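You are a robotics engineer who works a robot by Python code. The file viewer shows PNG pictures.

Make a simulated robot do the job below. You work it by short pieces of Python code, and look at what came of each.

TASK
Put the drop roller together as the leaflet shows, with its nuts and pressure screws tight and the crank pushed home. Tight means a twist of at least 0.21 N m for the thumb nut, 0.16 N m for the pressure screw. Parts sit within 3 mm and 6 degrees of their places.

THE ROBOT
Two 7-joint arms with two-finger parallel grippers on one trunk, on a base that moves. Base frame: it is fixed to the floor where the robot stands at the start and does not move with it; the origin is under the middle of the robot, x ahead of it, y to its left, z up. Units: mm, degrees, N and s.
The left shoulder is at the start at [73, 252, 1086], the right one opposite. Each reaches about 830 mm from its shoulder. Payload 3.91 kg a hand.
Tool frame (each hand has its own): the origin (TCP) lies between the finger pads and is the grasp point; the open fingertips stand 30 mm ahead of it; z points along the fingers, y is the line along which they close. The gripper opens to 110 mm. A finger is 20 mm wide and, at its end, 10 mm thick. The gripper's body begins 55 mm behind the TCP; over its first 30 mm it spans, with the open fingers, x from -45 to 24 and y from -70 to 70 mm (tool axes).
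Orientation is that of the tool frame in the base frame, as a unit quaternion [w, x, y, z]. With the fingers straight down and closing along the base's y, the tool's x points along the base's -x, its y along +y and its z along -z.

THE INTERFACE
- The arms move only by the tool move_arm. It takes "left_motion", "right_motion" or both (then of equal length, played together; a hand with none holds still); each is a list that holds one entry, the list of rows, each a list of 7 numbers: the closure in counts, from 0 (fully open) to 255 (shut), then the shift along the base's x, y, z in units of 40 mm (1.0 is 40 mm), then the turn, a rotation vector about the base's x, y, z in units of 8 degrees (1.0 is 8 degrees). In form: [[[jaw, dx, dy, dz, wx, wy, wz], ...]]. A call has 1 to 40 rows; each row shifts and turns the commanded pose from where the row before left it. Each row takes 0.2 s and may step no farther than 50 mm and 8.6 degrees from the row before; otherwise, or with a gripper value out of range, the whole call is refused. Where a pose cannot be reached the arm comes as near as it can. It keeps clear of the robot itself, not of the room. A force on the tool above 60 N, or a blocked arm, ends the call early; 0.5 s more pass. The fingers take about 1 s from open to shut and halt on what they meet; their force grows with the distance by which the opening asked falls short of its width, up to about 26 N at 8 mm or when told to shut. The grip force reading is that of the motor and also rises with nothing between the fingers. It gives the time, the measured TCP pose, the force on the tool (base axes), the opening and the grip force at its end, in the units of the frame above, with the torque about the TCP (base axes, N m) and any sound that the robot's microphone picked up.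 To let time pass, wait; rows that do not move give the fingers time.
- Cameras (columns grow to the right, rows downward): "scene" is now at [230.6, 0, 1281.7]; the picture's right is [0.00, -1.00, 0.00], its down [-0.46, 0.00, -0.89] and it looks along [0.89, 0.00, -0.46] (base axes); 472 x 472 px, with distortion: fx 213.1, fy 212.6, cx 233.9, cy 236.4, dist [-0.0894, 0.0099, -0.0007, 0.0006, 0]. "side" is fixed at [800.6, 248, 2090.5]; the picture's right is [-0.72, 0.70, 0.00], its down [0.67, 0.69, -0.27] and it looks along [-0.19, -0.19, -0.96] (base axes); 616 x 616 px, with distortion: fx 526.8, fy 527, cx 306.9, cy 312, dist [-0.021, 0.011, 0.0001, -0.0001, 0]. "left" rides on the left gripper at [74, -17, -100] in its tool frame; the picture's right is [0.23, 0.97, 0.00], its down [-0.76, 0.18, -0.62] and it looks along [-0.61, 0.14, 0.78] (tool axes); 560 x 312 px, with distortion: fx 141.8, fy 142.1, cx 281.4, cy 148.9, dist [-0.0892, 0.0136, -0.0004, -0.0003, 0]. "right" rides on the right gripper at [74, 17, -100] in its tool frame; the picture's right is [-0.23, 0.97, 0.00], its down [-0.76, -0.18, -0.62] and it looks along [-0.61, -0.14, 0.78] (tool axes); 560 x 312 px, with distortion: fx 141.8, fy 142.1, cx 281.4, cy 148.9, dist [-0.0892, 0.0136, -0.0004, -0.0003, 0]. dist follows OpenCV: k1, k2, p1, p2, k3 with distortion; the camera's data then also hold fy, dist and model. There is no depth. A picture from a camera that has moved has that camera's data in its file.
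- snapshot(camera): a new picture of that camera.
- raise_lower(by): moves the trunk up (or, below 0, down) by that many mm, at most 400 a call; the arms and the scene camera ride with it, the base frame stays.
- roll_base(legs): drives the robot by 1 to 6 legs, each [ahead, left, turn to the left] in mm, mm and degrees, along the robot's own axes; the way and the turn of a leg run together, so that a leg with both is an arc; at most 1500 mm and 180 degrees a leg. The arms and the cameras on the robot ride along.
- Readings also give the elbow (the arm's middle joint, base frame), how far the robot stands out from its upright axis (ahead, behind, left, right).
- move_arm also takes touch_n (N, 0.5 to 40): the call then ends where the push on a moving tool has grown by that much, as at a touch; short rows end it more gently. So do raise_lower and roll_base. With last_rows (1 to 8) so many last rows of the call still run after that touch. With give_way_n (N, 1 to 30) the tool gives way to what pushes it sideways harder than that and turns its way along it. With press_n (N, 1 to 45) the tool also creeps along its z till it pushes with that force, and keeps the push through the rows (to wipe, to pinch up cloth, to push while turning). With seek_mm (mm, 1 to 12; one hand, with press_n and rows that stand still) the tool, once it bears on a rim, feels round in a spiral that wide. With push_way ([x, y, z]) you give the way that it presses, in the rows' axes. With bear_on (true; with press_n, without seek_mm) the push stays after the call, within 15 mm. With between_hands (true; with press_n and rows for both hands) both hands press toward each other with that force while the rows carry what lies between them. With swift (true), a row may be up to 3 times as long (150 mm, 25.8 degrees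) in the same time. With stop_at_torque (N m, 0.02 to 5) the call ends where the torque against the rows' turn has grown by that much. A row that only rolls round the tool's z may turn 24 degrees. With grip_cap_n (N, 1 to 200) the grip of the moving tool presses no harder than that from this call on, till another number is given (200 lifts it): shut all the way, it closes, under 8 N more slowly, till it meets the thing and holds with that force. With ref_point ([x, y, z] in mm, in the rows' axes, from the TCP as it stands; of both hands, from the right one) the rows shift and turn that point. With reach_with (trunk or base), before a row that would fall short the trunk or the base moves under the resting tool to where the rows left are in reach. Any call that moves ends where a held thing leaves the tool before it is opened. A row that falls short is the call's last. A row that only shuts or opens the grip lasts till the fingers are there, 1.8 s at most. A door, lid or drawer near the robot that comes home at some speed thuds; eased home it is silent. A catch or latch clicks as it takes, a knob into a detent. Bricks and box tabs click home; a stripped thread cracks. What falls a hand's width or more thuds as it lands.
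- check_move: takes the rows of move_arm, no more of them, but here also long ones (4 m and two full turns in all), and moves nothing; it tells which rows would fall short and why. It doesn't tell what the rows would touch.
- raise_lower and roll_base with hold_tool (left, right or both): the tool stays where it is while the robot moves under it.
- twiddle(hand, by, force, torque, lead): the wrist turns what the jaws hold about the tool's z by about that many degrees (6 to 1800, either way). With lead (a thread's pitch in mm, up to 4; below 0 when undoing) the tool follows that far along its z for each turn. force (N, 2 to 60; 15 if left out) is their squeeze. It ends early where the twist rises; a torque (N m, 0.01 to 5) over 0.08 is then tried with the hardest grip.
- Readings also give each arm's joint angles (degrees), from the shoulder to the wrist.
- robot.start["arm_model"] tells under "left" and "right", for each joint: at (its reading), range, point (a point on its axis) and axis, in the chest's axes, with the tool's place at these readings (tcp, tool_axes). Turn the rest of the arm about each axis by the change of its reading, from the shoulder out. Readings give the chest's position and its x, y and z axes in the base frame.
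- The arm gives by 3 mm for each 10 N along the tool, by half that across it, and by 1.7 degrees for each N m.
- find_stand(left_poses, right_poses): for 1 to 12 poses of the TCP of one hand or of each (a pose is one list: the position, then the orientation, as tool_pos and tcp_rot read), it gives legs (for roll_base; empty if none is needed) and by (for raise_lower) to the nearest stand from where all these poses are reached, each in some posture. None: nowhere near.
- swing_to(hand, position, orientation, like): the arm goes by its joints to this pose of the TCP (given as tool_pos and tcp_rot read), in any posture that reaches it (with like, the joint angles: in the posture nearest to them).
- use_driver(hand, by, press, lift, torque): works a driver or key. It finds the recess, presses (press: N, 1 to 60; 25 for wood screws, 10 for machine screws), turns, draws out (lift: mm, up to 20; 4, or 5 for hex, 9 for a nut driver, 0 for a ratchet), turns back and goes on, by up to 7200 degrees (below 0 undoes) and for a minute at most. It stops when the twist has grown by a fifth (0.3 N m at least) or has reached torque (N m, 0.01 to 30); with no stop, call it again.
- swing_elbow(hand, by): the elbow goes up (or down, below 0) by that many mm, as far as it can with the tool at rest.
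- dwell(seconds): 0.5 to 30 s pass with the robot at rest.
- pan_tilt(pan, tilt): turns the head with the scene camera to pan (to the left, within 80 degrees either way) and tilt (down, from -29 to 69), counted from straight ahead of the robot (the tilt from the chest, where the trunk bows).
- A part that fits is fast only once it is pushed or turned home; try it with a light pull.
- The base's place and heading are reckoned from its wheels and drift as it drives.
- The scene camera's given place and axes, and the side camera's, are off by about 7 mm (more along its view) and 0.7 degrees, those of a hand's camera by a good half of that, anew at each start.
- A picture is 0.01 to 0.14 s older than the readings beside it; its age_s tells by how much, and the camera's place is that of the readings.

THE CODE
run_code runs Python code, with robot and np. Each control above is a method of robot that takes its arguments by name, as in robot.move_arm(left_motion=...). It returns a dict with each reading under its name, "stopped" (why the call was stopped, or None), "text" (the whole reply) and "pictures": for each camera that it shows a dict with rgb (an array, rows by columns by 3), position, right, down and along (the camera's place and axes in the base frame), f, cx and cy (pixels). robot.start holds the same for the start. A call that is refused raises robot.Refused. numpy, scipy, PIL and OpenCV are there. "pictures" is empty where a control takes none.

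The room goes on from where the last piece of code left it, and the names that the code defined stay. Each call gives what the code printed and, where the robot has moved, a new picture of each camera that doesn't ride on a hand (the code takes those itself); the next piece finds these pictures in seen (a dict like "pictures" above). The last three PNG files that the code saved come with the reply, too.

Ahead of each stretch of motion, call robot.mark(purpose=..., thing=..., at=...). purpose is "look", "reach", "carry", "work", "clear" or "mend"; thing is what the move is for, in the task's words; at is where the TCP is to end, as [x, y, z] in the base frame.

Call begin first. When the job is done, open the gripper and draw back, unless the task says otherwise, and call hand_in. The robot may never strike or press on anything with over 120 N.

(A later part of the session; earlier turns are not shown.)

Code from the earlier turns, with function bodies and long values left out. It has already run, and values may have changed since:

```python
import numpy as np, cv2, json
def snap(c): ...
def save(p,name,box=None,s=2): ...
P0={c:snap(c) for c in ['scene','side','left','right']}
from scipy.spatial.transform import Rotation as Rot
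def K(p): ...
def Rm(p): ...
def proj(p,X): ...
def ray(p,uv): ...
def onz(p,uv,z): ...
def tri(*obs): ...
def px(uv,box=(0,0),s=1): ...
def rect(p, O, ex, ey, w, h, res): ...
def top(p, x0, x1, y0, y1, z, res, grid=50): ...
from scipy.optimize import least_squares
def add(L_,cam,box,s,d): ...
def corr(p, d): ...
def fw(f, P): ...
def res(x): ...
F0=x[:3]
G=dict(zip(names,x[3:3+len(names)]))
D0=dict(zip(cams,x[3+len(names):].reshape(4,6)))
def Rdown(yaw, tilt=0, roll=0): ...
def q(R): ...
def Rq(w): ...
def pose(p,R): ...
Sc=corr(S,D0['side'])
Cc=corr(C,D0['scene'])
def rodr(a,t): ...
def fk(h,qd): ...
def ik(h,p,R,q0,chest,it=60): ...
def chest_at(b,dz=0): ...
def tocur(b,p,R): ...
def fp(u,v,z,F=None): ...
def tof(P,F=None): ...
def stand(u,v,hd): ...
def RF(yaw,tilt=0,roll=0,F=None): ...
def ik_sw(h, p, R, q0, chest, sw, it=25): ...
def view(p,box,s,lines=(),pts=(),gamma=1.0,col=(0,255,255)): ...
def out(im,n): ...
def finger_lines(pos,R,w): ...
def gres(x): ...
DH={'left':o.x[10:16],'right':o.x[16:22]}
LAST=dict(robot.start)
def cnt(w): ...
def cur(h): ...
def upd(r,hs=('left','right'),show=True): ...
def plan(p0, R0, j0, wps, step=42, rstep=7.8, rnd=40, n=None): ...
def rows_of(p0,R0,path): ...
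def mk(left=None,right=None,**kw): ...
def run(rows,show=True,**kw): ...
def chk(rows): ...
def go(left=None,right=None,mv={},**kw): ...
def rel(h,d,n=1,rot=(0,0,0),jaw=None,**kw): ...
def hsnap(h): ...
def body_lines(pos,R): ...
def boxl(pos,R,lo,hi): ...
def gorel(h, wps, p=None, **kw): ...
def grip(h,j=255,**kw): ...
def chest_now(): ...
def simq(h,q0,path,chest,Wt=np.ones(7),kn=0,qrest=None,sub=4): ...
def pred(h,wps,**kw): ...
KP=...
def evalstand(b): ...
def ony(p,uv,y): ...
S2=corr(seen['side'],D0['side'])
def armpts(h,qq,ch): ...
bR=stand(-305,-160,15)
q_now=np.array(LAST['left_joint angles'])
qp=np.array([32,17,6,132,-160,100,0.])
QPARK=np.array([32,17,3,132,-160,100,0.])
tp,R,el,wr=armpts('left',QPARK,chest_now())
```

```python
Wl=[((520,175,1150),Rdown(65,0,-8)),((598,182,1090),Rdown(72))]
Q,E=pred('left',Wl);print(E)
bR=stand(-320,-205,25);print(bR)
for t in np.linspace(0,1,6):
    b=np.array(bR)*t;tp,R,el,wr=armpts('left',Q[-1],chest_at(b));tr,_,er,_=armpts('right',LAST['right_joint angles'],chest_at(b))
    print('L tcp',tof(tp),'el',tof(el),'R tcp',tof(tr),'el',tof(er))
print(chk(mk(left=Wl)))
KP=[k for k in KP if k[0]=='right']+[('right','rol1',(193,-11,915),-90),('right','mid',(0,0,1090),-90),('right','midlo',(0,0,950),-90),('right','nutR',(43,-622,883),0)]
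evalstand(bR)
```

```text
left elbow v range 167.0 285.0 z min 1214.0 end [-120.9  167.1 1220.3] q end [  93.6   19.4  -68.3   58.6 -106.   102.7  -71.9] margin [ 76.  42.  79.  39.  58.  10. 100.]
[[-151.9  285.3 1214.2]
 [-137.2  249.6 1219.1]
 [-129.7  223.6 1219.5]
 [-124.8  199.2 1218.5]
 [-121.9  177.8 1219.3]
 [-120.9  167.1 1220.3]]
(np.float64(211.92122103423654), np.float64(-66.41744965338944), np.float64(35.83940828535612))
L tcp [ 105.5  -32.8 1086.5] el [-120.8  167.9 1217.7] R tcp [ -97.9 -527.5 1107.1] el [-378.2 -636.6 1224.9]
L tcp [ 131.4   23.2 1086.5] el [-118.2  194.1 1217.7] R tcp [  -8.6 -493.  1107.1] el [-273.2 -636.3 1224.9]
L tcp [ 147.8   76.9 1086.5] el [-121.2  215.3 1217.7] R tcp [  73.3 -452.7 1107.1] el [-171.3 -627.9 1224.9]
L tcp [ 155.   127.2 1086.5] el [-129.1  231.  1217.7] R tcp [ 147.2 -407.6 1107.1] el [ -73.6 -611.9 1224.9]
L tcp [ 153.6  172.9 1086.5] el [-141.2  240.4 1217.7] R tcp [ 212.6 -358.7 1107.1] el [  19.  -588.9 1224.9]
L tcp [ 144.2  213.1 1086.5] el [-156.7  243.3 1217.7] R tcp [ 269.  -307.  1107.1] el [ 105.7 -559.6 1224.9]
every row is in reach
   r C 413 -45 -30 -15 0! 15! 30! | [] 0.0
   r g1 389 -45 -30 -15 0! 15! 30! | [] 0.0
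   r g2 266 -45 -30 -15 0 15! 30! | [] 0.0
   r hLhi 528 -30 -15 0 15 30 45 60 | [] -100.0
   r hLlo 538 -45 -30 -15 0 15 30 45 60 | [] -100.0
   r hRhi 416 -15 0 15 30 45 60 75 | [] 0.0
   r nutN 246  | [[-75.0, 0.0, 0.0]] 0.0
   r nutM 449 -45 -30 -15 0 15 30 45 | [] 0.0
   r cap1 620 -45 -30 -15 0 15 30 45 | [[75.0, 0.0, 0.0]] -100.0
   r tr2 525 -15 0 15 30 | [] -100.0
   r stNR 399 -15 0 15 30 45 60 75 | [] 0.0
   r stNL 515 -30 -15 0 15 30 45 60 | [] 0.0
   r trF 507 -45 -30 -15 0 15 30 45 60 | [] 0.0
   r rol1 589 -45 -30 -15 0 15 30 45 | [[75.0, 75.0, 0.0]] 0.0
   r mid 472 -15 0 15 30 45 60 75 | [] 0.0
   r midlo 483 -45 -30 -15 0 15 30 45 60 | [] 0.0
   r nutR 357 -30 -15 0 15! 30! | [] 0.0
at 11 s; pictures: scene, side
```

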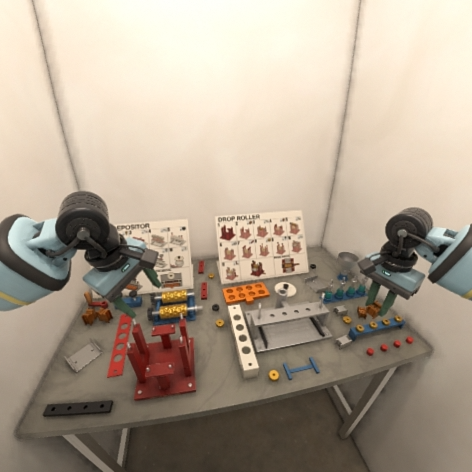

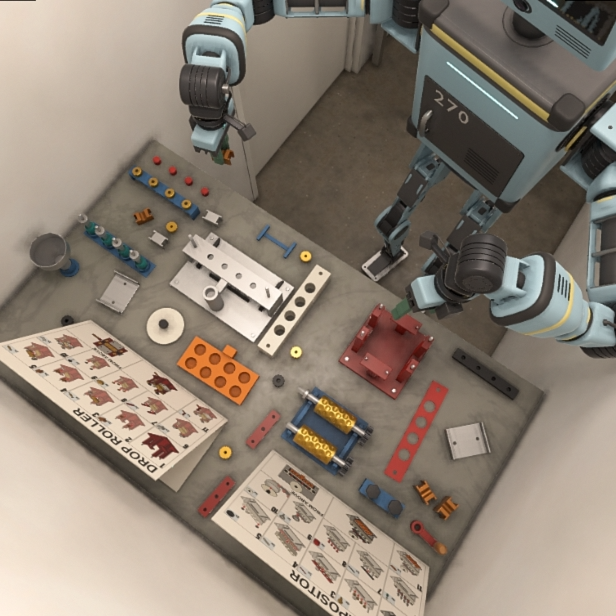

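```python
robot.mark(purpose='mend',thing='left arm, off the wall',at=[598,182,1090])
r=go(left=Wl)
def drive(b,**kw):
    x,y,hd=LAST['robot x, y, heading'];th=np.radians(b[2]-hd)
    d=Rot.from_euler('z',-hd,degrees=True).apply([b[0]-x,b[1]-y,0])[:2]
    V=np.eye(2) if abs(th)<1e-4 else np.array([[np.sin(th),np.cos(th)-1],[1-np.cos(th),np.sin(th)]])/th
    a=np.linalg.solve(V,d);r=upd(robot.roll_base(legs=[[float(a[0]),float(a[1]),float(np.degrees(th))]],**kw));print('base',LAST['robot x, y, heading'],'wanted',np.round(b,1));return r
def simdrive(b,n=6):
    x,y,hd=LAST['robot x, y, heading'];th=np.radians(b[2]-hd);R0=Rot.from_euler('z',hd,degrees=True)
    d=R0.inv().apply([b[0]-x,b[1]-y,0])[:2]
    Vf=lambda a:np.eye(2) if abs(a)<1e-4 else np.array([[np.sin(a),np.cos(a)-1],[1-np.cos(a),np.sin(a)]])/a
    a=np.linalg.solve(Vf(th),d)
    for t in np.linspace(0,1,n):
        o=np.array([x,y,0])+R0.apply(np.r_[Vf(th*t)@a*t,0]);Rt=Rot.from_euler('z',th*t)
        W=lambda P:tof(o+Rt.apply(np.array(P)-[x,y,0]))
        print('L tcp',W(LAST['left_tool_pos']),'el',W(LAST['left_elbow']),'R tcp',W(LAST['right_tool_pos']),'el',W(LAST['right_elbow']))
bR=stand(-312,-200,25);simdrive(bR)
```

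```text
t 13.0 stopped: None
  left pos [ 597.   182.2 1090.6] uvz [ 105.   -33.2 1090.6] yaw,roll,tilt [71.6 -0.3 -0. ] F [0.4, -0.4, 0.1] T [0.0, 0.01, -0.02] w 70.0 0.0
    q [96.7, 20.8, -74.9, 59.3, -100.3, 99.6, -71.2] elbow uvz [-120.7  174.4 1233. ]
   {"left joints allow a turn about the tool's z of": [100.0, -250.0], 'stops so far': 1}
L tcp [ 105.   -33.2 1090.6] el [-120.7  174.4 1233. ] R tcp [ -97.9 -526.6 1109.5] el [-375.6 -637.1 1226.2]
L tcp [ 126.9   14.3 1090.6] el [-123.  192. 1233.] R tcp [ -12.5 -500.6 1109.5] el [-274.1 -645.1 1226.2]
L tcp [ 142.7   64.3 1090.6] el [-127.5  209.2 1233. ] R tcp [  69.  -464.  1109.5] el [-172.3 -640.2 1226.2]
L tcp [ 152.1  115.8 1090.6] el [-134.2  225.7 1233. ] R tcp [ 145.3 -417.6 1109.5] el [ -72.  -622.7 1226.2]
L tcp [ 155.   168.1 1090.6] el [-142.8  241.2 1233. ] R tcp [ 215.2 -361.9 1109.5] el [  25.3 -592.7 1226.2]
L tcp [ 151.3  220.4 1090.6] el [-153.3  255.5 1233. ] R tcp [ 277.5 -297.9 1109.5] el [ 118.  -550.7 1226.2]
at 13 s; pictures: scene, side
```

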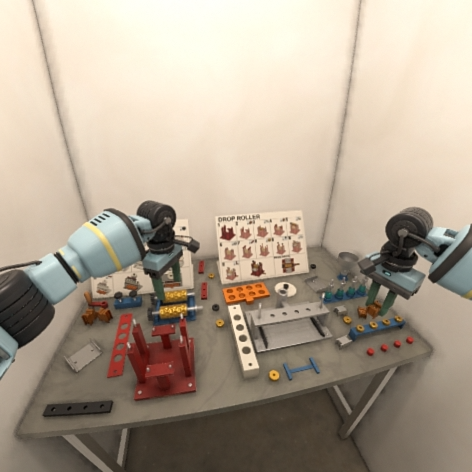

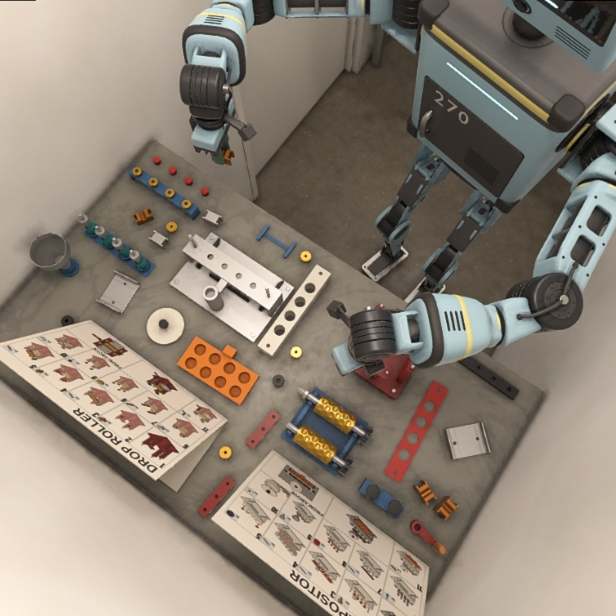

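```python
pl1=hsnap('left');save(pl1,'a.png',s=2.5)
robot.mark(purpose='carry',thing='lower bearing',at=fp(0,62,1075).tolist())
bR=stand(-312,-203,25)
r=drive(bR)
pr2=hsnap('right');save(pr2,'b.png',s=2.5)
pl2=hsnap('left');save(pl2,'c.png',s=2.5)
```

```text
t 15.5 stopped: None
  left pos [ 602.2  428.1 1089.5] uvz [ 156.3  207.3 1089.5] yaw,roll,tilt [106.6  -0.3  -0. ] F [0.2, -0.1, -0.1] T [0.01, -0.01, 0.0] w 70.0 0.0
    q [96.6, 20.9, -74.8, 59.4, -100.3, 99.6, -71.2] elbow uvz [-145.9  247.7 1233.7]
  right pos [ 815.9  -62.4 1108.9] uvz [ 274.  -314.6 1108.9] yaw,roll,tilt [-26.7   0.3  -0.2] F [-0.6, -0.9, -1.6] T [0.0, -0.04, 0.0] w 24.0 26.2
    q [92.4, 53.3, -69.3, 92.7, -94.3, 103.9, -80.3] elbow uvz [ 105.8 -563.4 1224.8]
   {'stops so far': 1}
base [221.4, -64.3, 35.1] wanted [219.4 -62.9  35.8]
at 16 s; pictures: scene, side, a.png, b.png, c.png
```

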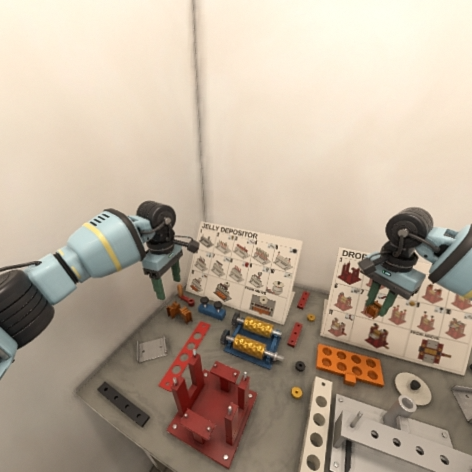

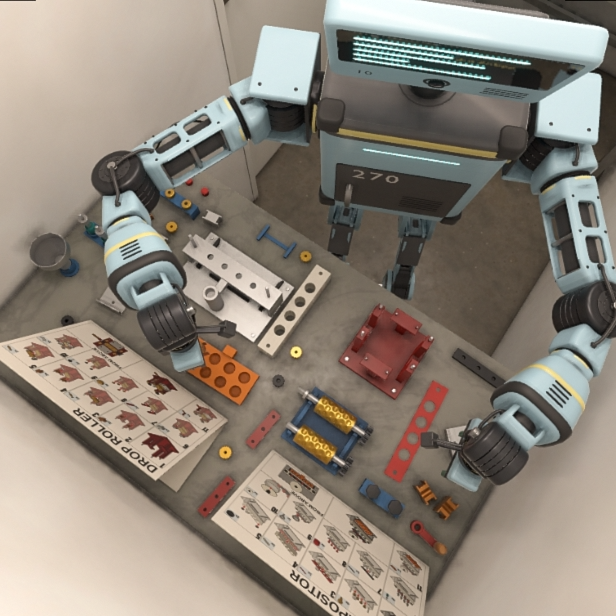

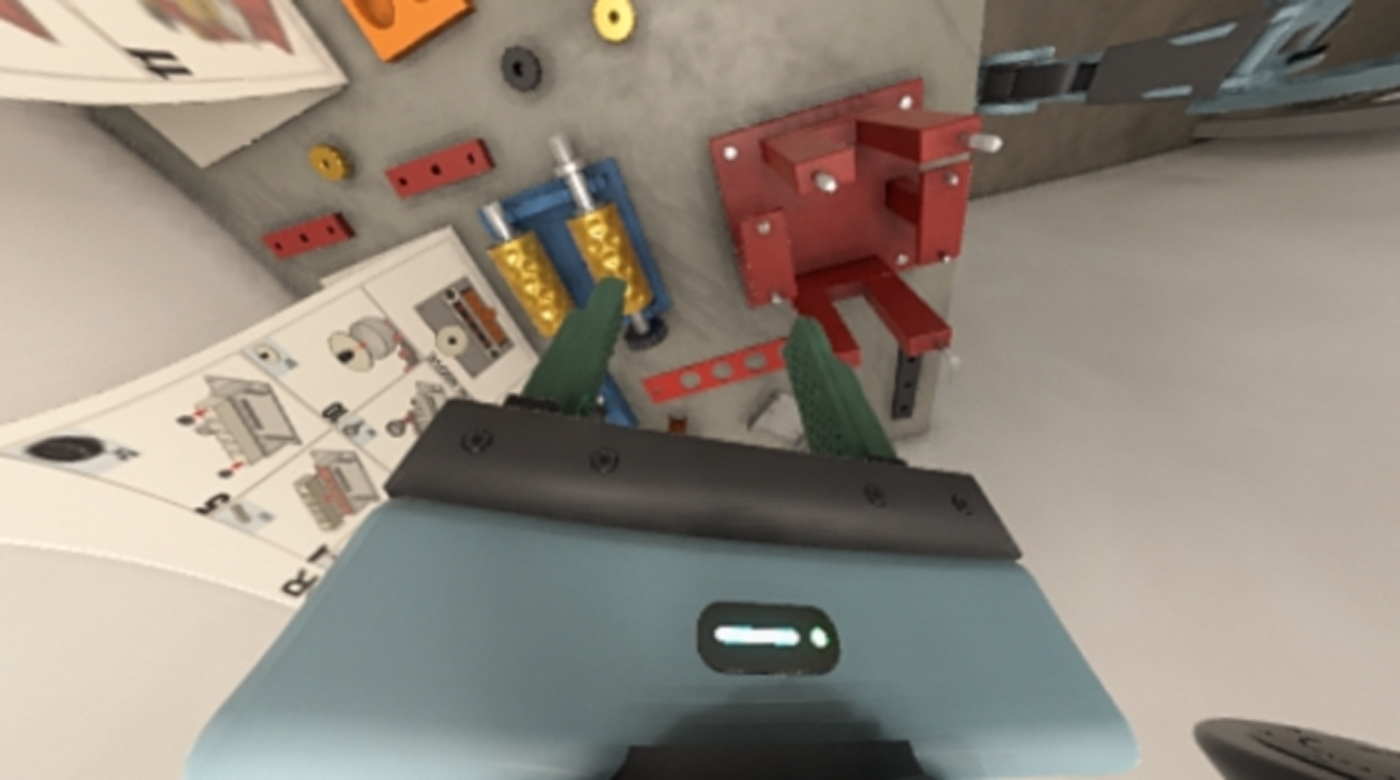

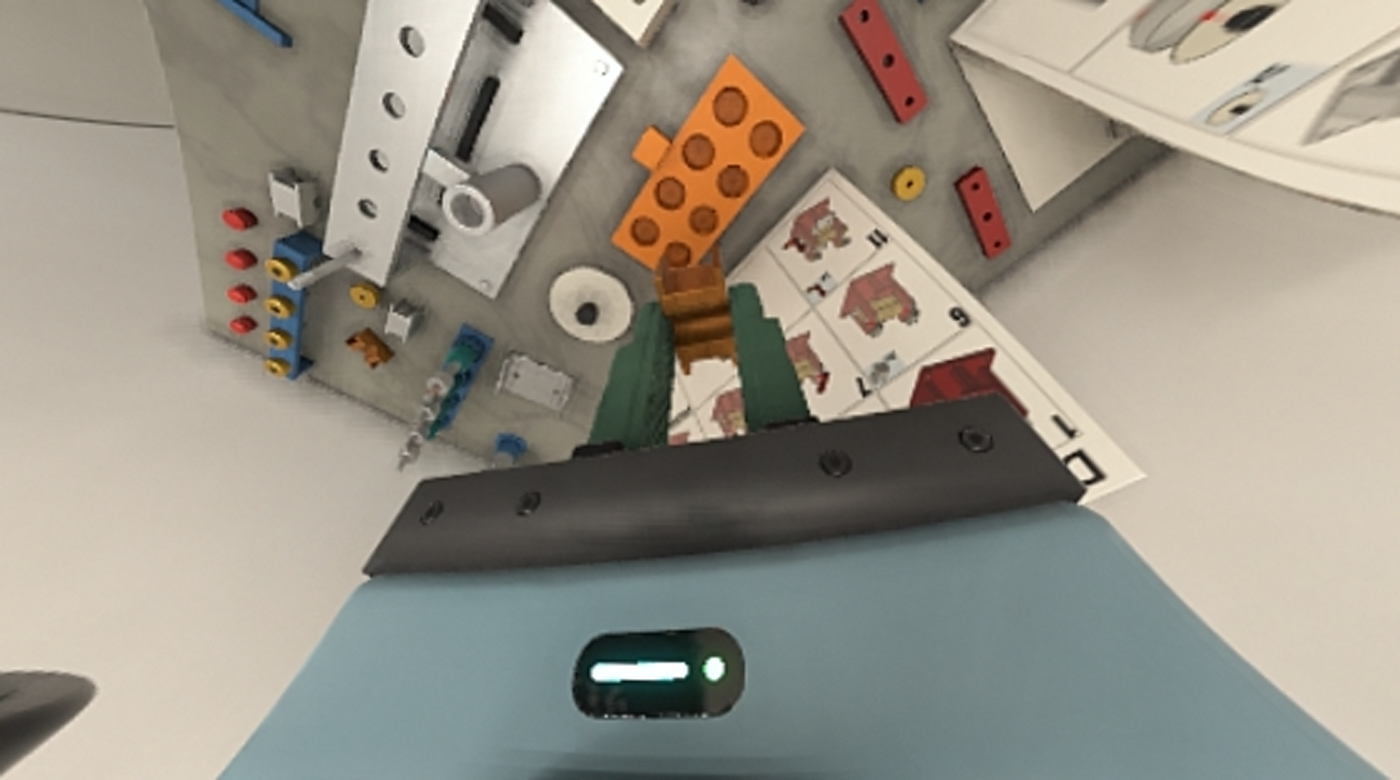

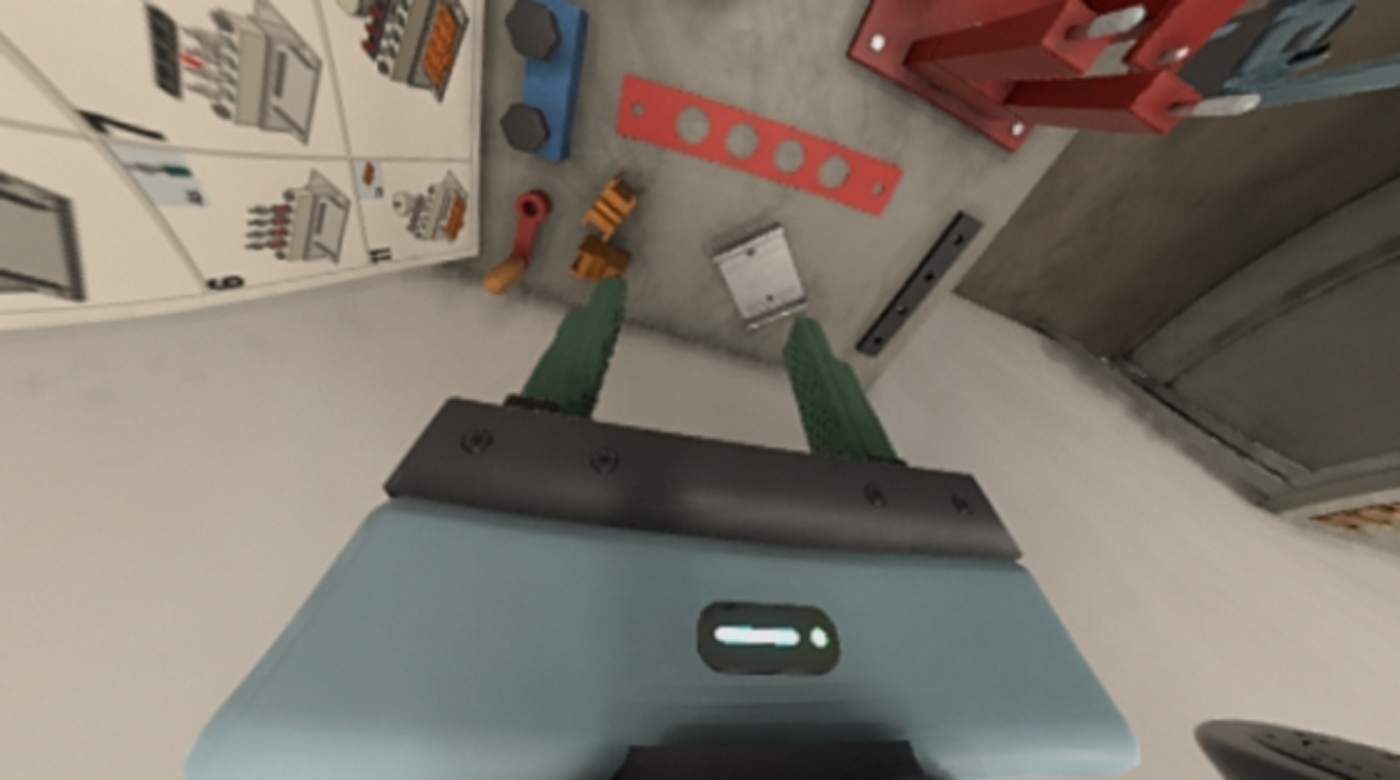

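```python
from scipy.ndimage import map_coordinates,gaussian_filter
G={k:float(v) for k,v in G.items()};G.update(zt=851.5,sr=3.0,cu=10,cv=10,ccu=62.,bt=5.)
def frame_boxes(g):
    B=[((-g['bu'],-g['bv'],g['zt']),(g['bu'],g['bv'],g['zb']))]
    for s in(1,-1):
        v0,v1=s*g['vc']-g['w'],s*g['vc']+g['w']
        B+=[((-g['po'],v0,g['zb']),(-g['pi'],v1,g['zp'])),((g['pi'],v0,g['zb']),(g['po'],v1,g['zp'])),((-g['pi'],v0,g['zb']),(g['pi'],v1,g['zsill']))]
        a,b=sorted((s*g['bi'],s*g['bo']));B.append(((a,-g['bw'],g['zbr']-g['bt']),(b,g['bw'],g['zbr'])))
        B.append(((s*g['ccu']-g['cu'],-g['cv'],g['zb']),(s*g['ccu']+g['cu'],g['cv'],g['zbr']-g['bt'])))
    return np.array(B,float)
def frame_cyls(g): return [((a*g['stu'],b*g['vc']),g['sr'],g['zp'],g['zst']) for a in(1,-1) for b in(1,-1)]
def inside(B,P): return ((P[:,None]>B[None,:,0])&(P[:,None]<B[None,:,1])).all(2).any(1)
def hits(B,c,P,eps=.6):
    d=P-c;Ln=np.linalg.norm(d,axis=1,keepdims=True);d=d/Ln;d[np.abs(d)<1e-9]=1e-9
    t0=(B[None,:,0]+.05-c)/d[:,None];t1=(B[None,:,1]-.05-c)/d[:,None]
    tn=np.minimum(t0,t1).max(2);tf=np.maximum(t0,t1).min(2)
    return ((tn<tf)&(tf>0)&(tn<Ln-eps)).any(1)
def box_samples(B,sp):
    ids=[]
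    for bi,b in enumerate(B):
        for i in range(3):
            j,k=[t for t in range(3) if t!=i];Ln=b[1,i]-b[0,i];n=max(1,int(Ln/sp))
            for a in(0,1):
                for c in(0,1):
                    for t in (np.arange(n)+.5)/n:
                        w=np.zeros(3);w[i]=t;w[j]=a;w[k]=c;ids.append((bi,i,*w))
    ids=np.array(ids);P=box_pts(B,ids);ax=ids[:,1].astype(int);cntin=np.zeros(len(P),int)
    E=np.eye(3)
    for a in(1,-1):
        for c in(1,-1): cntin+=inside(B,P+.2*(a*E[(ax+1)%3]+c*E[(ax+2)%3]))
    return ids[(cntin==1)|(cntin==3)]
def box_pts(B,ids):
    b=B[ids[:,0].astype(int)];return b[:,0]+(b[:,1]-b[:,0])*ids[:,2:]
def cyl_pts(Cy,ids,c):
    o=[]
    for ci,s,t in ids:
        (x,y),r_,z0,z1=Cy[int(ci)];d=np.array([x-c[0],y-c[1]]);d/=np.linalg.norm(d)
        o.append([x-s*d[1]*r_,y+s*d[0]*r_,z0+(z1-z0)*t])
    return np.array(o).reshape(-1,3)
def grip_boxes(w,m=2):
    return np.array([((-46,-56-m,-200),(24+m,56+m,-55+m)),((-10-m,w/2-m,-56),(10+m,w/2+12+m,31+m)),((-10-m,-w/2-12-m,-56),(10+m,-w/2+m,31+m)),((-11-m,w/2-m,-56),(11+m,w/2+17+m,8+m)),((-11-m,-w/2-17-m,-56),(11+m,-w/2+m,8+m))],float)
def T6(x): return np.array(x[:3],float),Rot.from_euler('ZYX',x[3:6],degrees=True)
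class Obs:
    # one picture of one boxes model; occ: list of (pos,R,boxes) in the picture's frame; mask(uv)->keep
    def __init__(s,p,mod,cyl=None,occ=(),sp=3,keep=None,wt=1.):
        s.p,s.mod,s.cyl,s.occ,s.sp,s.keep,s.wt=p,mod,cyl,list(occ),sp,keep,wt
        s.im=np.stack([gaussian_filter((p['rgb'][...,k]/255.)**.8*255,.5) for k in range(3)])
    def pts(s,g,c):
        P=box_pts(s.mod(g),s.ids)
        return np.vstack([P,cyl_pts(s.cyl(g),s.cids,c)]) if s.cyl else P
    def match(s,g,t,R,rng=3,cam=None,thr=6):
        p=s.p if cam is None else cam;B=s.mod(g);c=R.inv().apply(p['position']-t)
        s.ids=box_samples(B,s.sp);Tn=np.eye(3)[s.ids[:,1].astype(int)];Bo=B
        if s.cyl:
            Cy=s.cyl(g);s.cids=np.array([(i,a,u) for i,cy in enumerate(Cy) for a in(1,-1) for u in np.linspace(.15,.85,max(2,int((cy[3]-cy[2])/s.sp)))])
            Tn=np.vstack([Tn,np.tile([0,0,1.],(len(s.cids),1))]);Bo=np.vstack([B,[((x-r_*.7,y-r_*.7,z0),(x+r_*.7,y+r_*.7,z1)) for (x,y),r_,z0,z1 in Cy]])
        P=s.pts(g,c);ok=~hits(Bo,c,P);W=t+R.apply(P)
        for ot,oR,oB in s.occ: ok&=~hits(oB,oR.inv().apply(p['position']-ot),oR.inv().apply(W-ot))
        cc=(W-p['position'])@Rm(p).T;ok&=(cc[:,2]>10)&(np.hypot(cc[:,0],cc[:,1])<2.6*cc[:,2])
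        uv=proj(p,W);d=proj(p,W+.5*R.apply(Tn))-uv;dn=np.linalg.norm(d,axis=1,keepdims=True);n=(d/np.maximum(dn,1e-9))@np.array([[0,1],[-1,0]])
        Hh,Ww=s.im.shape[1:];ok&=(uv[:,0]>4)&(uv[:,0]<Ww-5)&(uv[:,1]>4)&(uv[:,1]<Hh-5)
        if s.keep: ok&=s.keep(P,uv)
        ts=np.arange(-rng-.5,rng+.51,.1);X=uv[:,None]+n[:,None]*ts[None,:,None]
        pr=np.stack([map_coordinates(s.im[k],[X[...,1],X[...,0]],order=3,mode='nearest') for k in range(3)],-1)
        gm=np.linalg.norm(pr[:,10:]-pr[:,:-10],axis=-1);tt=ts[5:-5]
        pk=np.zeros_like(gm,bool);pk[:,1:-1]=(gm[:,1:-1]>=gm[:,2:])&(gm[:,1:-1]>gm[:,:-2])
        sc=np.where(pk&(gm>thr),np.sqrt(gm)*np.exp(-.5*(tt/(rng*.7))**2),0);k=sc.argmax(1)
        s.vis=ok.copy();ok&=sc.max(1)>0
        s.ok=ok;s.n=n[ok];s.uv=(uv+n*tt[k][:,None])[ok];s.w=np.minimum(1,np.sqrt(gm[np.arange(len(k)),k]/25))[ok]*np.minimum(1,np.sqrt(dn[:,0]*2*s.sp/2))[ok]*s.wt;s.uv0=uv
    def res(s,g,t,R,cam=None):
        p=s.p if cam is None else cam;P=s.pts(g,R.inv().apply(p['position']-t))[s.ok]
        return ((proj(p,t+R.apply(P))-s.uv)*s.n).sum(1)*s.w/.3
    def draw(s,g,t,R,box=None,sc=None,cam=None,gamma=.7,im=None,col=(0,255,255)):
        p=s.p if cam is None else cam;uv=proj(p,t+R.apply(s.pts(g,R.inv().apply(p['position']-t))))[s.vis]
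        if box is None:
            box=np.r_[np.maximum(uv.min(0)-8,0),np.minimum(uv.max(0)+8,p['rgb'].shape[1::-1])].astype(int)
        if sc is None: sc=int(max(2,min(1300/(box[2]-box[0]),1100/(box[3]-box[1]))))
        if im is None: im=view(p,box,sc,gamma=gamma)
        for a in (uv-box[:2]+.5)*sc-.5: cv2.circle(im,(int(round(a[0])),int(round(a[1]))),1,col,-1)
        return im
def fitpose(obs,g,x0,sig,rngs=(5,3,2,1.5,1.2),quiet=False):
    x=np.array(x0,float);sig=np.array(sig,float)
    for rg_ in rngs:
        for o_ in obs: o_.match(g,*T6(x),rg_)
        f=lambda y:np.r_[np.concatenate([o_.res(g,*T6(y)) for o_ in obs]),2*(y-x0)/sig]
        s_=least_squares(f,x,loss='cauchy',f_scale=max(1,rg_/1.2),x_scale=sig);x=s_.x
    rr=f(x)[:-6]
    if not quiet: print('fit',np.round(x,2).tolist(),'n',len(rr),'med px',round(float(np.median(np.abs(rr)))*.3,2),'sd',np.round(2*np.sqrt(np.diag(np.linalg.inv(s_.jac.T@s_.jac))),2).tolist())
    return x
def hocc(p): return [(p['tp'],p['tR'],grip_boxes(p['w']))]
C2=corr(seen['scene'],D0['scene'])
oC2=Obs(C2,frame_boxes,frame_cyls);xC2=fitpose([oC2],G,[*F0[:2],0,F0[2],0,0],[8,8,4,1,.4,.4]);out(oC2.draw(G,*T6(xC2)),'a.png')
oL1=Obs(pl1,frame_boxes,frame_cyls,hocc(pl1));xL1=fitpose([oL1],G,[*F0[:2],0,F0[2],0,0],[8,8,4,1,.4,.4]);out(oL1.draw(G,*T6(xL1)),'b.png')
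```

```text
fit [490.28, 180.64, 4.28, 9.35, 0.1, -1.13] n 747 med px 0.23 sd [3.15, 3.58, 1.14, 0.17, 0.2, 0.22]
fit [501.0, 180.37, -0.36, 10.95, -0.29, -1.05] n 945 med px 0.2 sd [2.24, 1.36, 0.46, 0.09, 0.13, 0.09]
at 16 s; pictures: a.png, b.png
```

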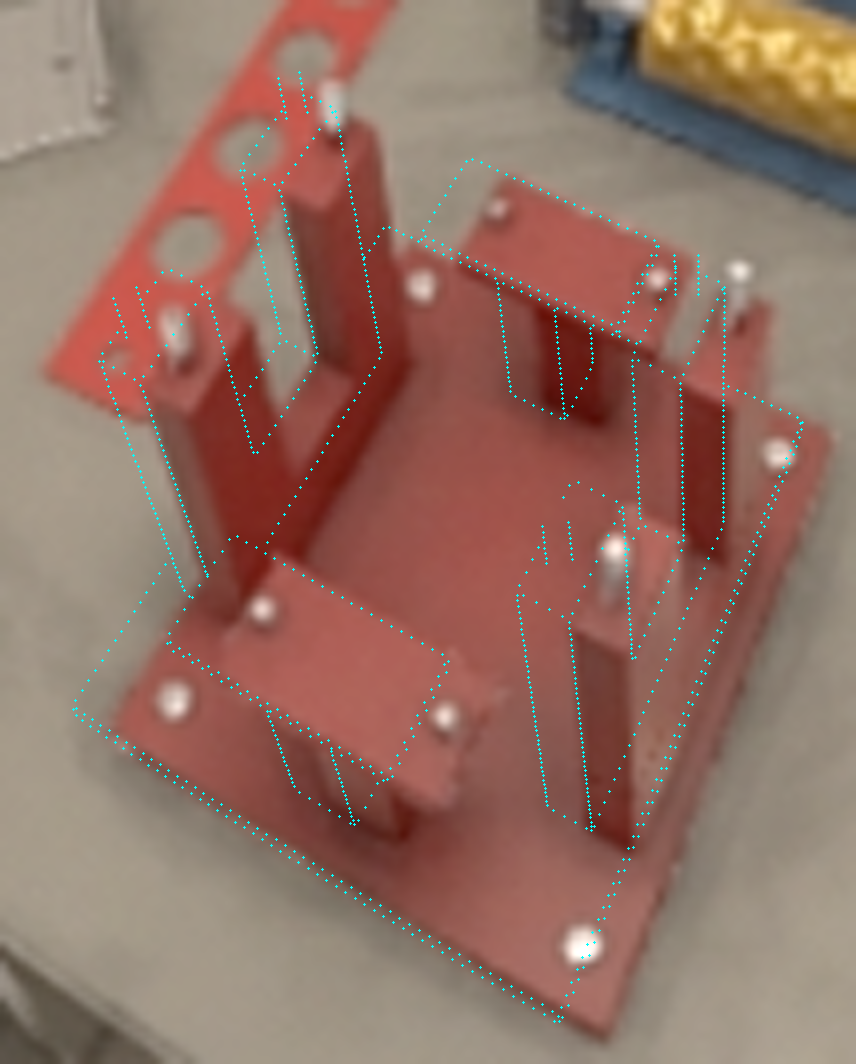

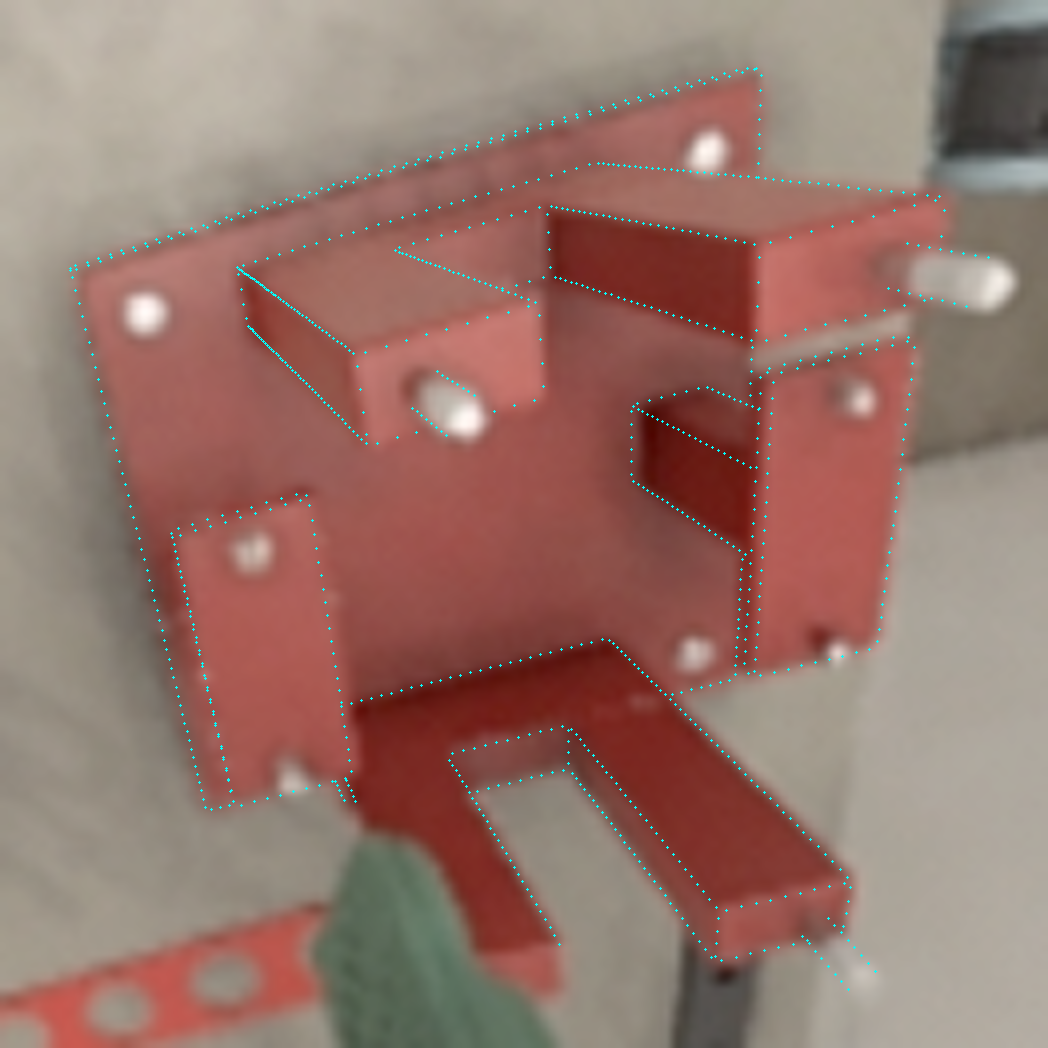

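```python
def T6(x,piv=None):
    R=Rot.from_euler('ZYX',x[3:6],degrees=True);pv=np.array(PIV if piv is None else piv,float)
    return np.array(x[:3],float)+pv-R.apply(pv),R
PIV=(0,0,980)
def coarse(p,F,rng=25,g=None,dy=2):
    g=G if g is None else g
    im=p['rgb'].min(2).astype(float);dog=gaussian_filter(im,1.2)-gaussian_filter(im,3.5)
    P=np.array([(a*g['su'],b*g['sv'],g['zs']) for a in(1,-1) for b in(1,-1)]+[(a*g['pu'],b*g['pv'],g['zpin']-2) for a in(1,-1) for b in(1,-1)]+[(a*g['stu'],b*g['vc'],g['zst']-3) for a in(1,-1) for b in(1,-1)])
    gx,gy=np.meshgrid(np.arange(-rng,rng+1,1.),np.arange(-rng,rng+1,1.));off=np.c_[gx.ravel(),gy.ravel(),0*gx.ravel()];best=(-1e9,)
    for yw in np.arange(-dy,dy+.1,.5):
        W=fw([F[0],F[1],F[2]+yw],P)[None]+off[:,None];uv=proj(p,W.reshape(-1,3))
        sc=np.clip(map_coordinates(dog,[uv[:,1],uv[:,0]],order=1),-10,30).reshape(len(off),-1).sum(1);k=sc.argmax()
        if sc[k]>best[0]: best=(sc[k],[F[0]+off[k,0],F[1]+off[k,1],F[2]+yw])
    return np.array(best[1])
Fc=coarse(C2,F0);print(Fc)
xC2=fitpose([oC2],G,[*Fc[:2],0,Fc[2],0,0],[8,8,4,1,.4,.4],rngs=(2.5,2,1.5,1.2));out(oC2.draw(G,*T6(xC2)),'a.png')
xL1=fitpose([oL1],G,[*F0[:2],0,F0[2],0,0],[8,8,4,1,.4,.4])
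oC0=Obs(Cc,frame_boxes,frame_cyls);xC0=fitpose([oC0],G,[*F0[:2],0,F0[2],0,0],[8,8,4,1,.4,.4],rngs=(2,1.5,1.2))
oR0=Obs(corr(P0['right'],DH['right']),frame_boxes,frame_cyls,[(np.array([351.7,-99.8,1208.9]),Rdown(0),grip_boxes(110))]);xR0=fitpose([oR0],G,[*F0[:2],0,F0[2],0,0],[8,8,4,1,.4,.4],rngs=(2,1.5,1.2))
oS0=Obs(Sc,frame_boxes,frame_cyls);xS0=fitpose([oS0],G,[*F0[:2],0,F0[2],0,0],[8,8,4,1,.4,.4],rngs=(2,1.5,1.2))
```

```text
[492.7 188.1  10.8]
fit [491.63, 186.47, 2.24, 9.81, 0.02, -0.36] n 1184 med px 0.17 sd [0.31, 0.34, 0.9, 0.12, 0.16, 0.15]
fit [492.74, 196.99, -0.54, 10.95, -0.3, -1.05] n 944 med px 0.2 sd [0.21, 0.13, 0.46, 0.09, 0.13, 0.09]
fit [486.38, 194.21, 0.53, 10.77, -0.2, 0.04] n 1184 med px 0.22 sd [0.31, 0.24, 0.47, 0.1, 0.12, 0.1]
fit [490.14, 190.95, 0.34, 10.63, 0.39, -0.37] n 826 med px 0.18 sd [0.49, 0.73, 0.97, 0.16, 0.22, 0.22]
fit [489.08, 195.4, 6.5, 10.78, -0.36, -0.33] n 1116 med px 0.18 sd [0.6, 0.24, 2.18, 0.17, 0.22, 0.15]
at 16 s; pictures: a.png
```

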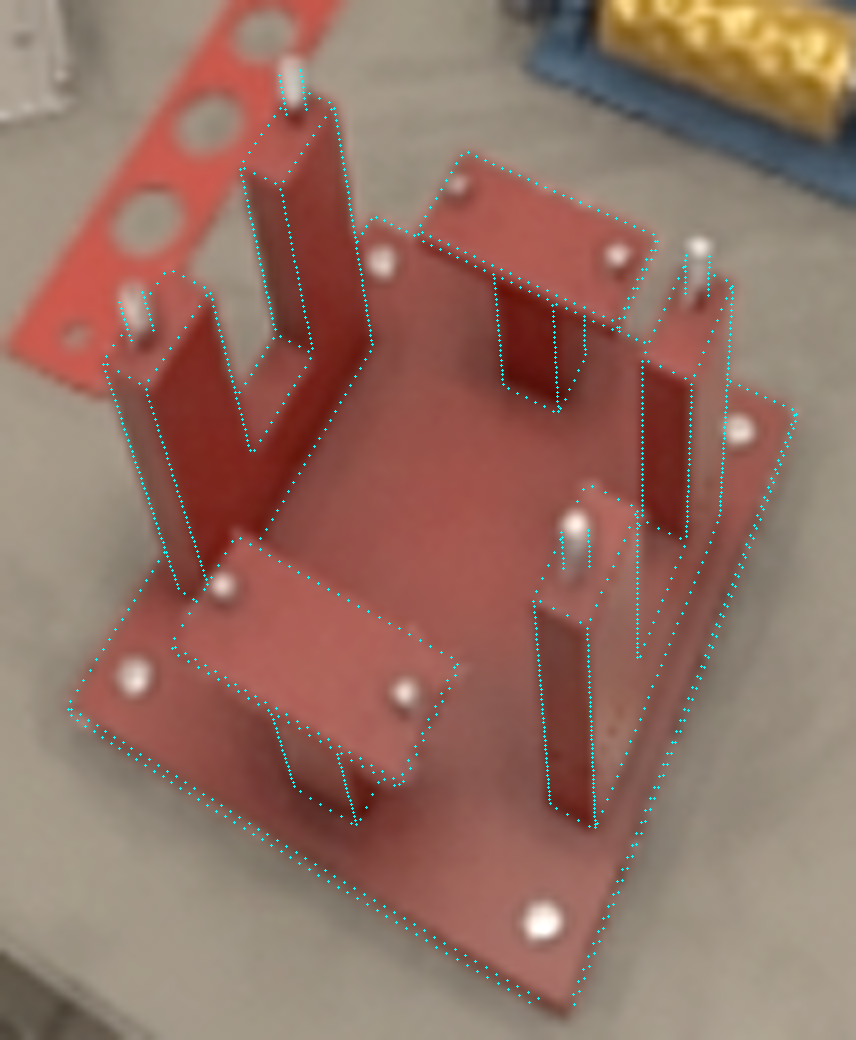

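```python
F0=np.array([xC2[0],xC2[1],xC2[3]])
W=[(fp(10,45,1090),RF(0)),(fp(0,62,1048),)]
pred('right',W)
robot.mark(purpose='carry',thing='lower bearing',at=fp(0,62,1048).tolist())
r=go(right=W,rnd=30)
p=hsnap('right');save(p,'a.png',s=2.5)
oR=Obs(p,frame_boxes,frame_cyls,hocc(p)+[(p['tp'],p['tR'],np.array([((-24,-14,17),(24,14,41))],float))])
xR=fitpose([oR],G,[*F0[:2],0,F0[2],0,0],[8,8,4,1,.4,.4],rngs=(6,4,3,2,1.5,1.2));out(oR.draw(G,*T6(xR)),'b.png')
```

```text
right elbow v range -547.0 -233.0 z min 1199.0 end [  82.7 -232.8 1199. ] q end [  91.8   -4.2  -81.2   83.3 -100.1   98.3  -68.8] margin [75. 19. 66. 41. 64. 11. 93.]
t 18.7 stopped: None
  right pos [ 479.3  247.7 1047.3] uvz [  -1.7   62.4 1047.3] yaw,roll,tilt [ 9.6  0.1 -0.1] F [0.3, 0.2, -1.2] T [0.0, -0.03, -0.01] w 24.0 26.5
    q [95.5, -3.8, -86.0, 83.1, -95.6, 93.6, -68.2] elbow uvz [  83.4 -235.5 1218.7]
   {"right joints allow a turn about the tool's z of": [240.0, -100.0], 'stops so far': 1}
fit [497.16, 189.14, 0.81, 10.08, 0.59, 0.15] n 663 med px 0.3 sd [0.23, 0.19, 0.48, 0.12, 0.14, 0.13]
at 19 s; pictures: scene, side, a.png, b.png
```

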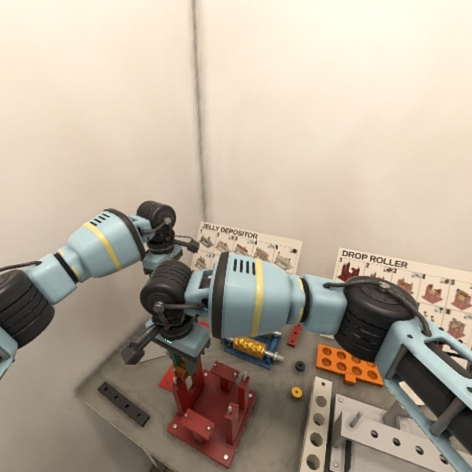

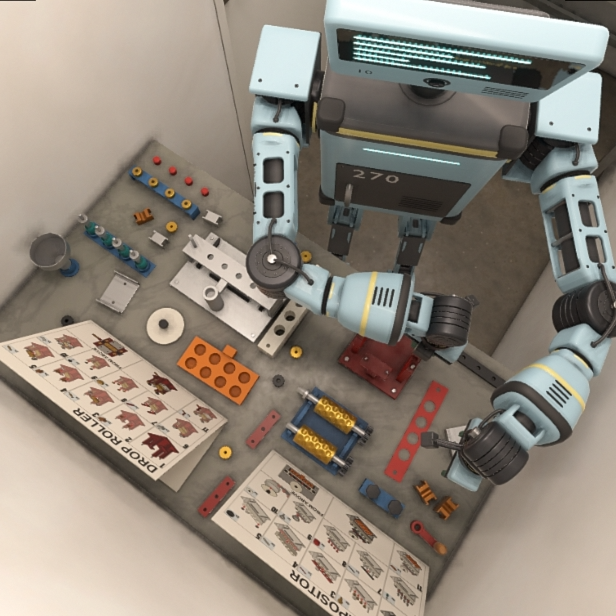

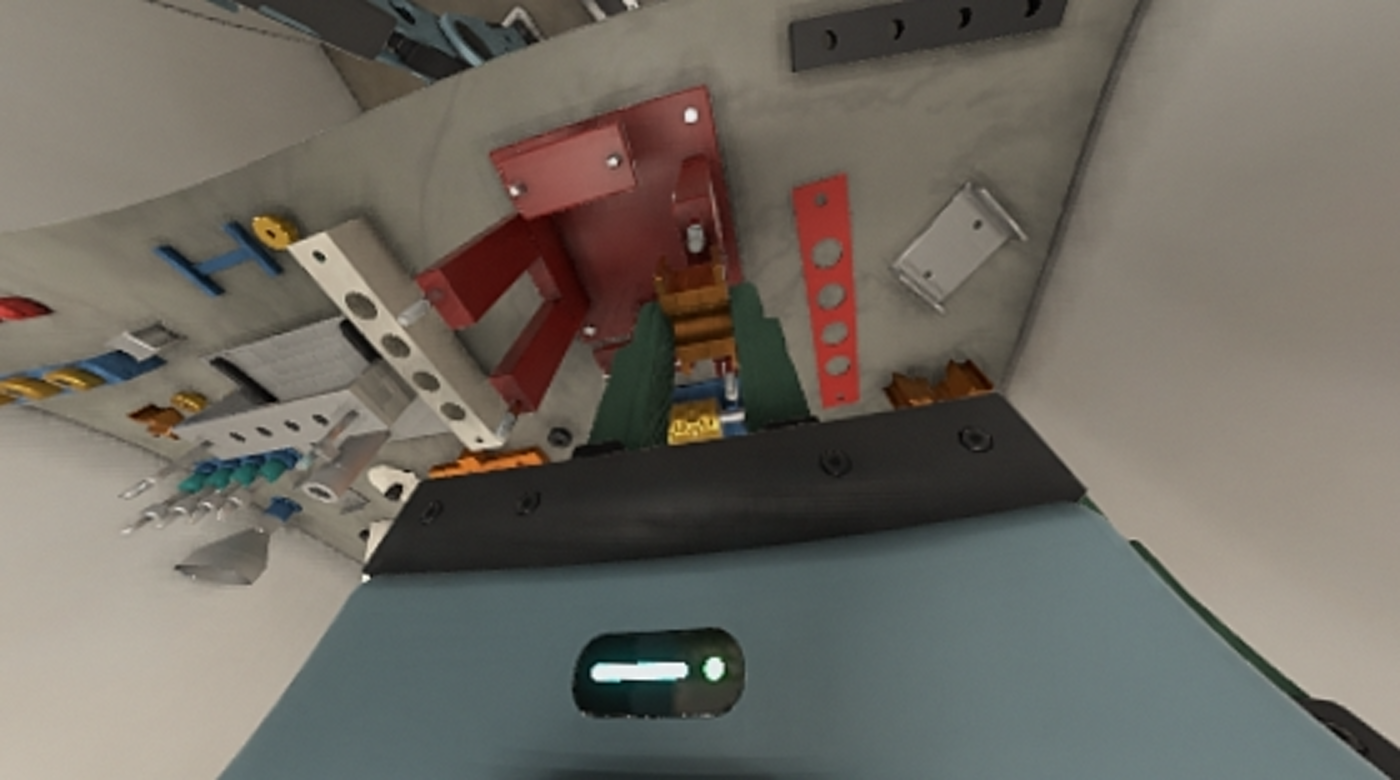

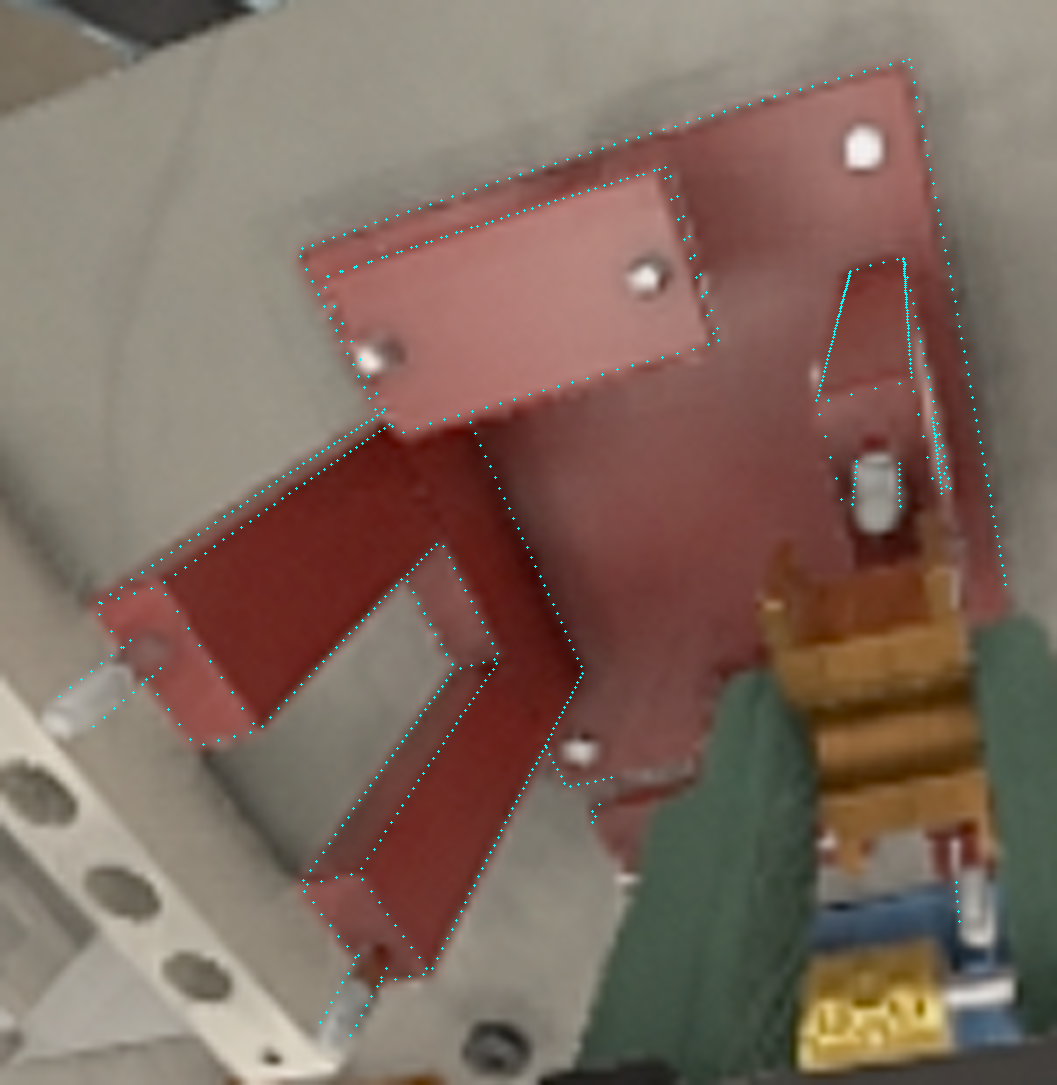

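```python
def jointfit(obs,xs,g,free,gsig,xsig,rngs=(2,1.5,1.2),x0s=None):
    g=dict(g);g0_=np.array([g[k] for k in free]);xs=[np.array(x,float) for x in xs];x0s=xs if x0s is None else x0s;nf=len(free)
    y=np.r_[g0_,np.concatenate(xs)];y0=np.r_[g0_,np.concatenate(x0s)];sg=np.r_[np.ones(nf)*gsig,np.concatenate([np.array(s,float) for s in xsig])]
    for rg_ in rngs:
        g.update(zip(free,y[:nf]))
        for i,o_ in enumerate(obs): o_.match(g,*T6(y[nf+6*i:nf+6*i+6]),rg_)
        def f(y):
            gg=dict(g);gg.update(zip(free,y[:nf]))
            return np.r_[np.concatenate([o_.res(gg,*T6(y[nf+6*i:nf+6*i+6])) for i,o_ in enumerate(obs)]),2*(y-y0)/sg]
        y=least_squares(f,y,loss='cauchy',x_scale=sg,max_nfev=15).x
    g.update(zip(free,[float(a) for a in y[:nf]]));xs=[y[nf+6*i:nf+6*i+6] for i in range(len(obs))]
    print({k:round(g[k],2) for k in free});
    for x,o_ in zip(xs,obs): print(np.round(x,2).tolist(),round(float(np.median(np.abs(o_.res(g,*T6(x)))))*.3,2))
    return g,xs
free=['bu','bv','zb','pi','po','w','stu','bi','bo','bw','zbr','zsill','sr','cu','cv','ccu','bt','zt']
G['vc']=62.
G,xs=jointfit([oR,oL1,oC2,oC0,oR0],[xR,xL1,xC2,xC0,xR0],G,free,3,[[8,8,4,1,.6,.6]]*5)
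xR=xs[0]
out(oR.draw(G,*T6(xR)),'a.png')
```

```text
{'bu': 84.52, 'bv': 79.66, 'zb': 860.17, 'pi': 16.6, 'po': 45.35, 'w': 7.37, 'stu': 35.88, 'bi': 46.35, 'bo': 77.13, 'bw': 33.71, 'zbr': 941.67, 'zsill': 903.53, 'sr': 2.57, 'cu': 7.87, 'cv': 11.3, 'ccu': 62.15, 'bt': 0.08, 'zt': 850.16}
[497.05, 189.12, 0.97, 9.96, 0.57, 0.0] 0.17
[492.48, 197.15, -1.16, 10.76, -0.32, -0.95] 0.16
[491.72, 186.45, 1.51, 9.96, -0.05, -0.12] 0.12
[486.83, 194.66, 0.67, 10.84, -0.11, 0.03] 0.14
[491.38, 192.5, -0.81, 10.97, 0.51, -0.36] 0.13
at 19 s; pictures: a.png
```

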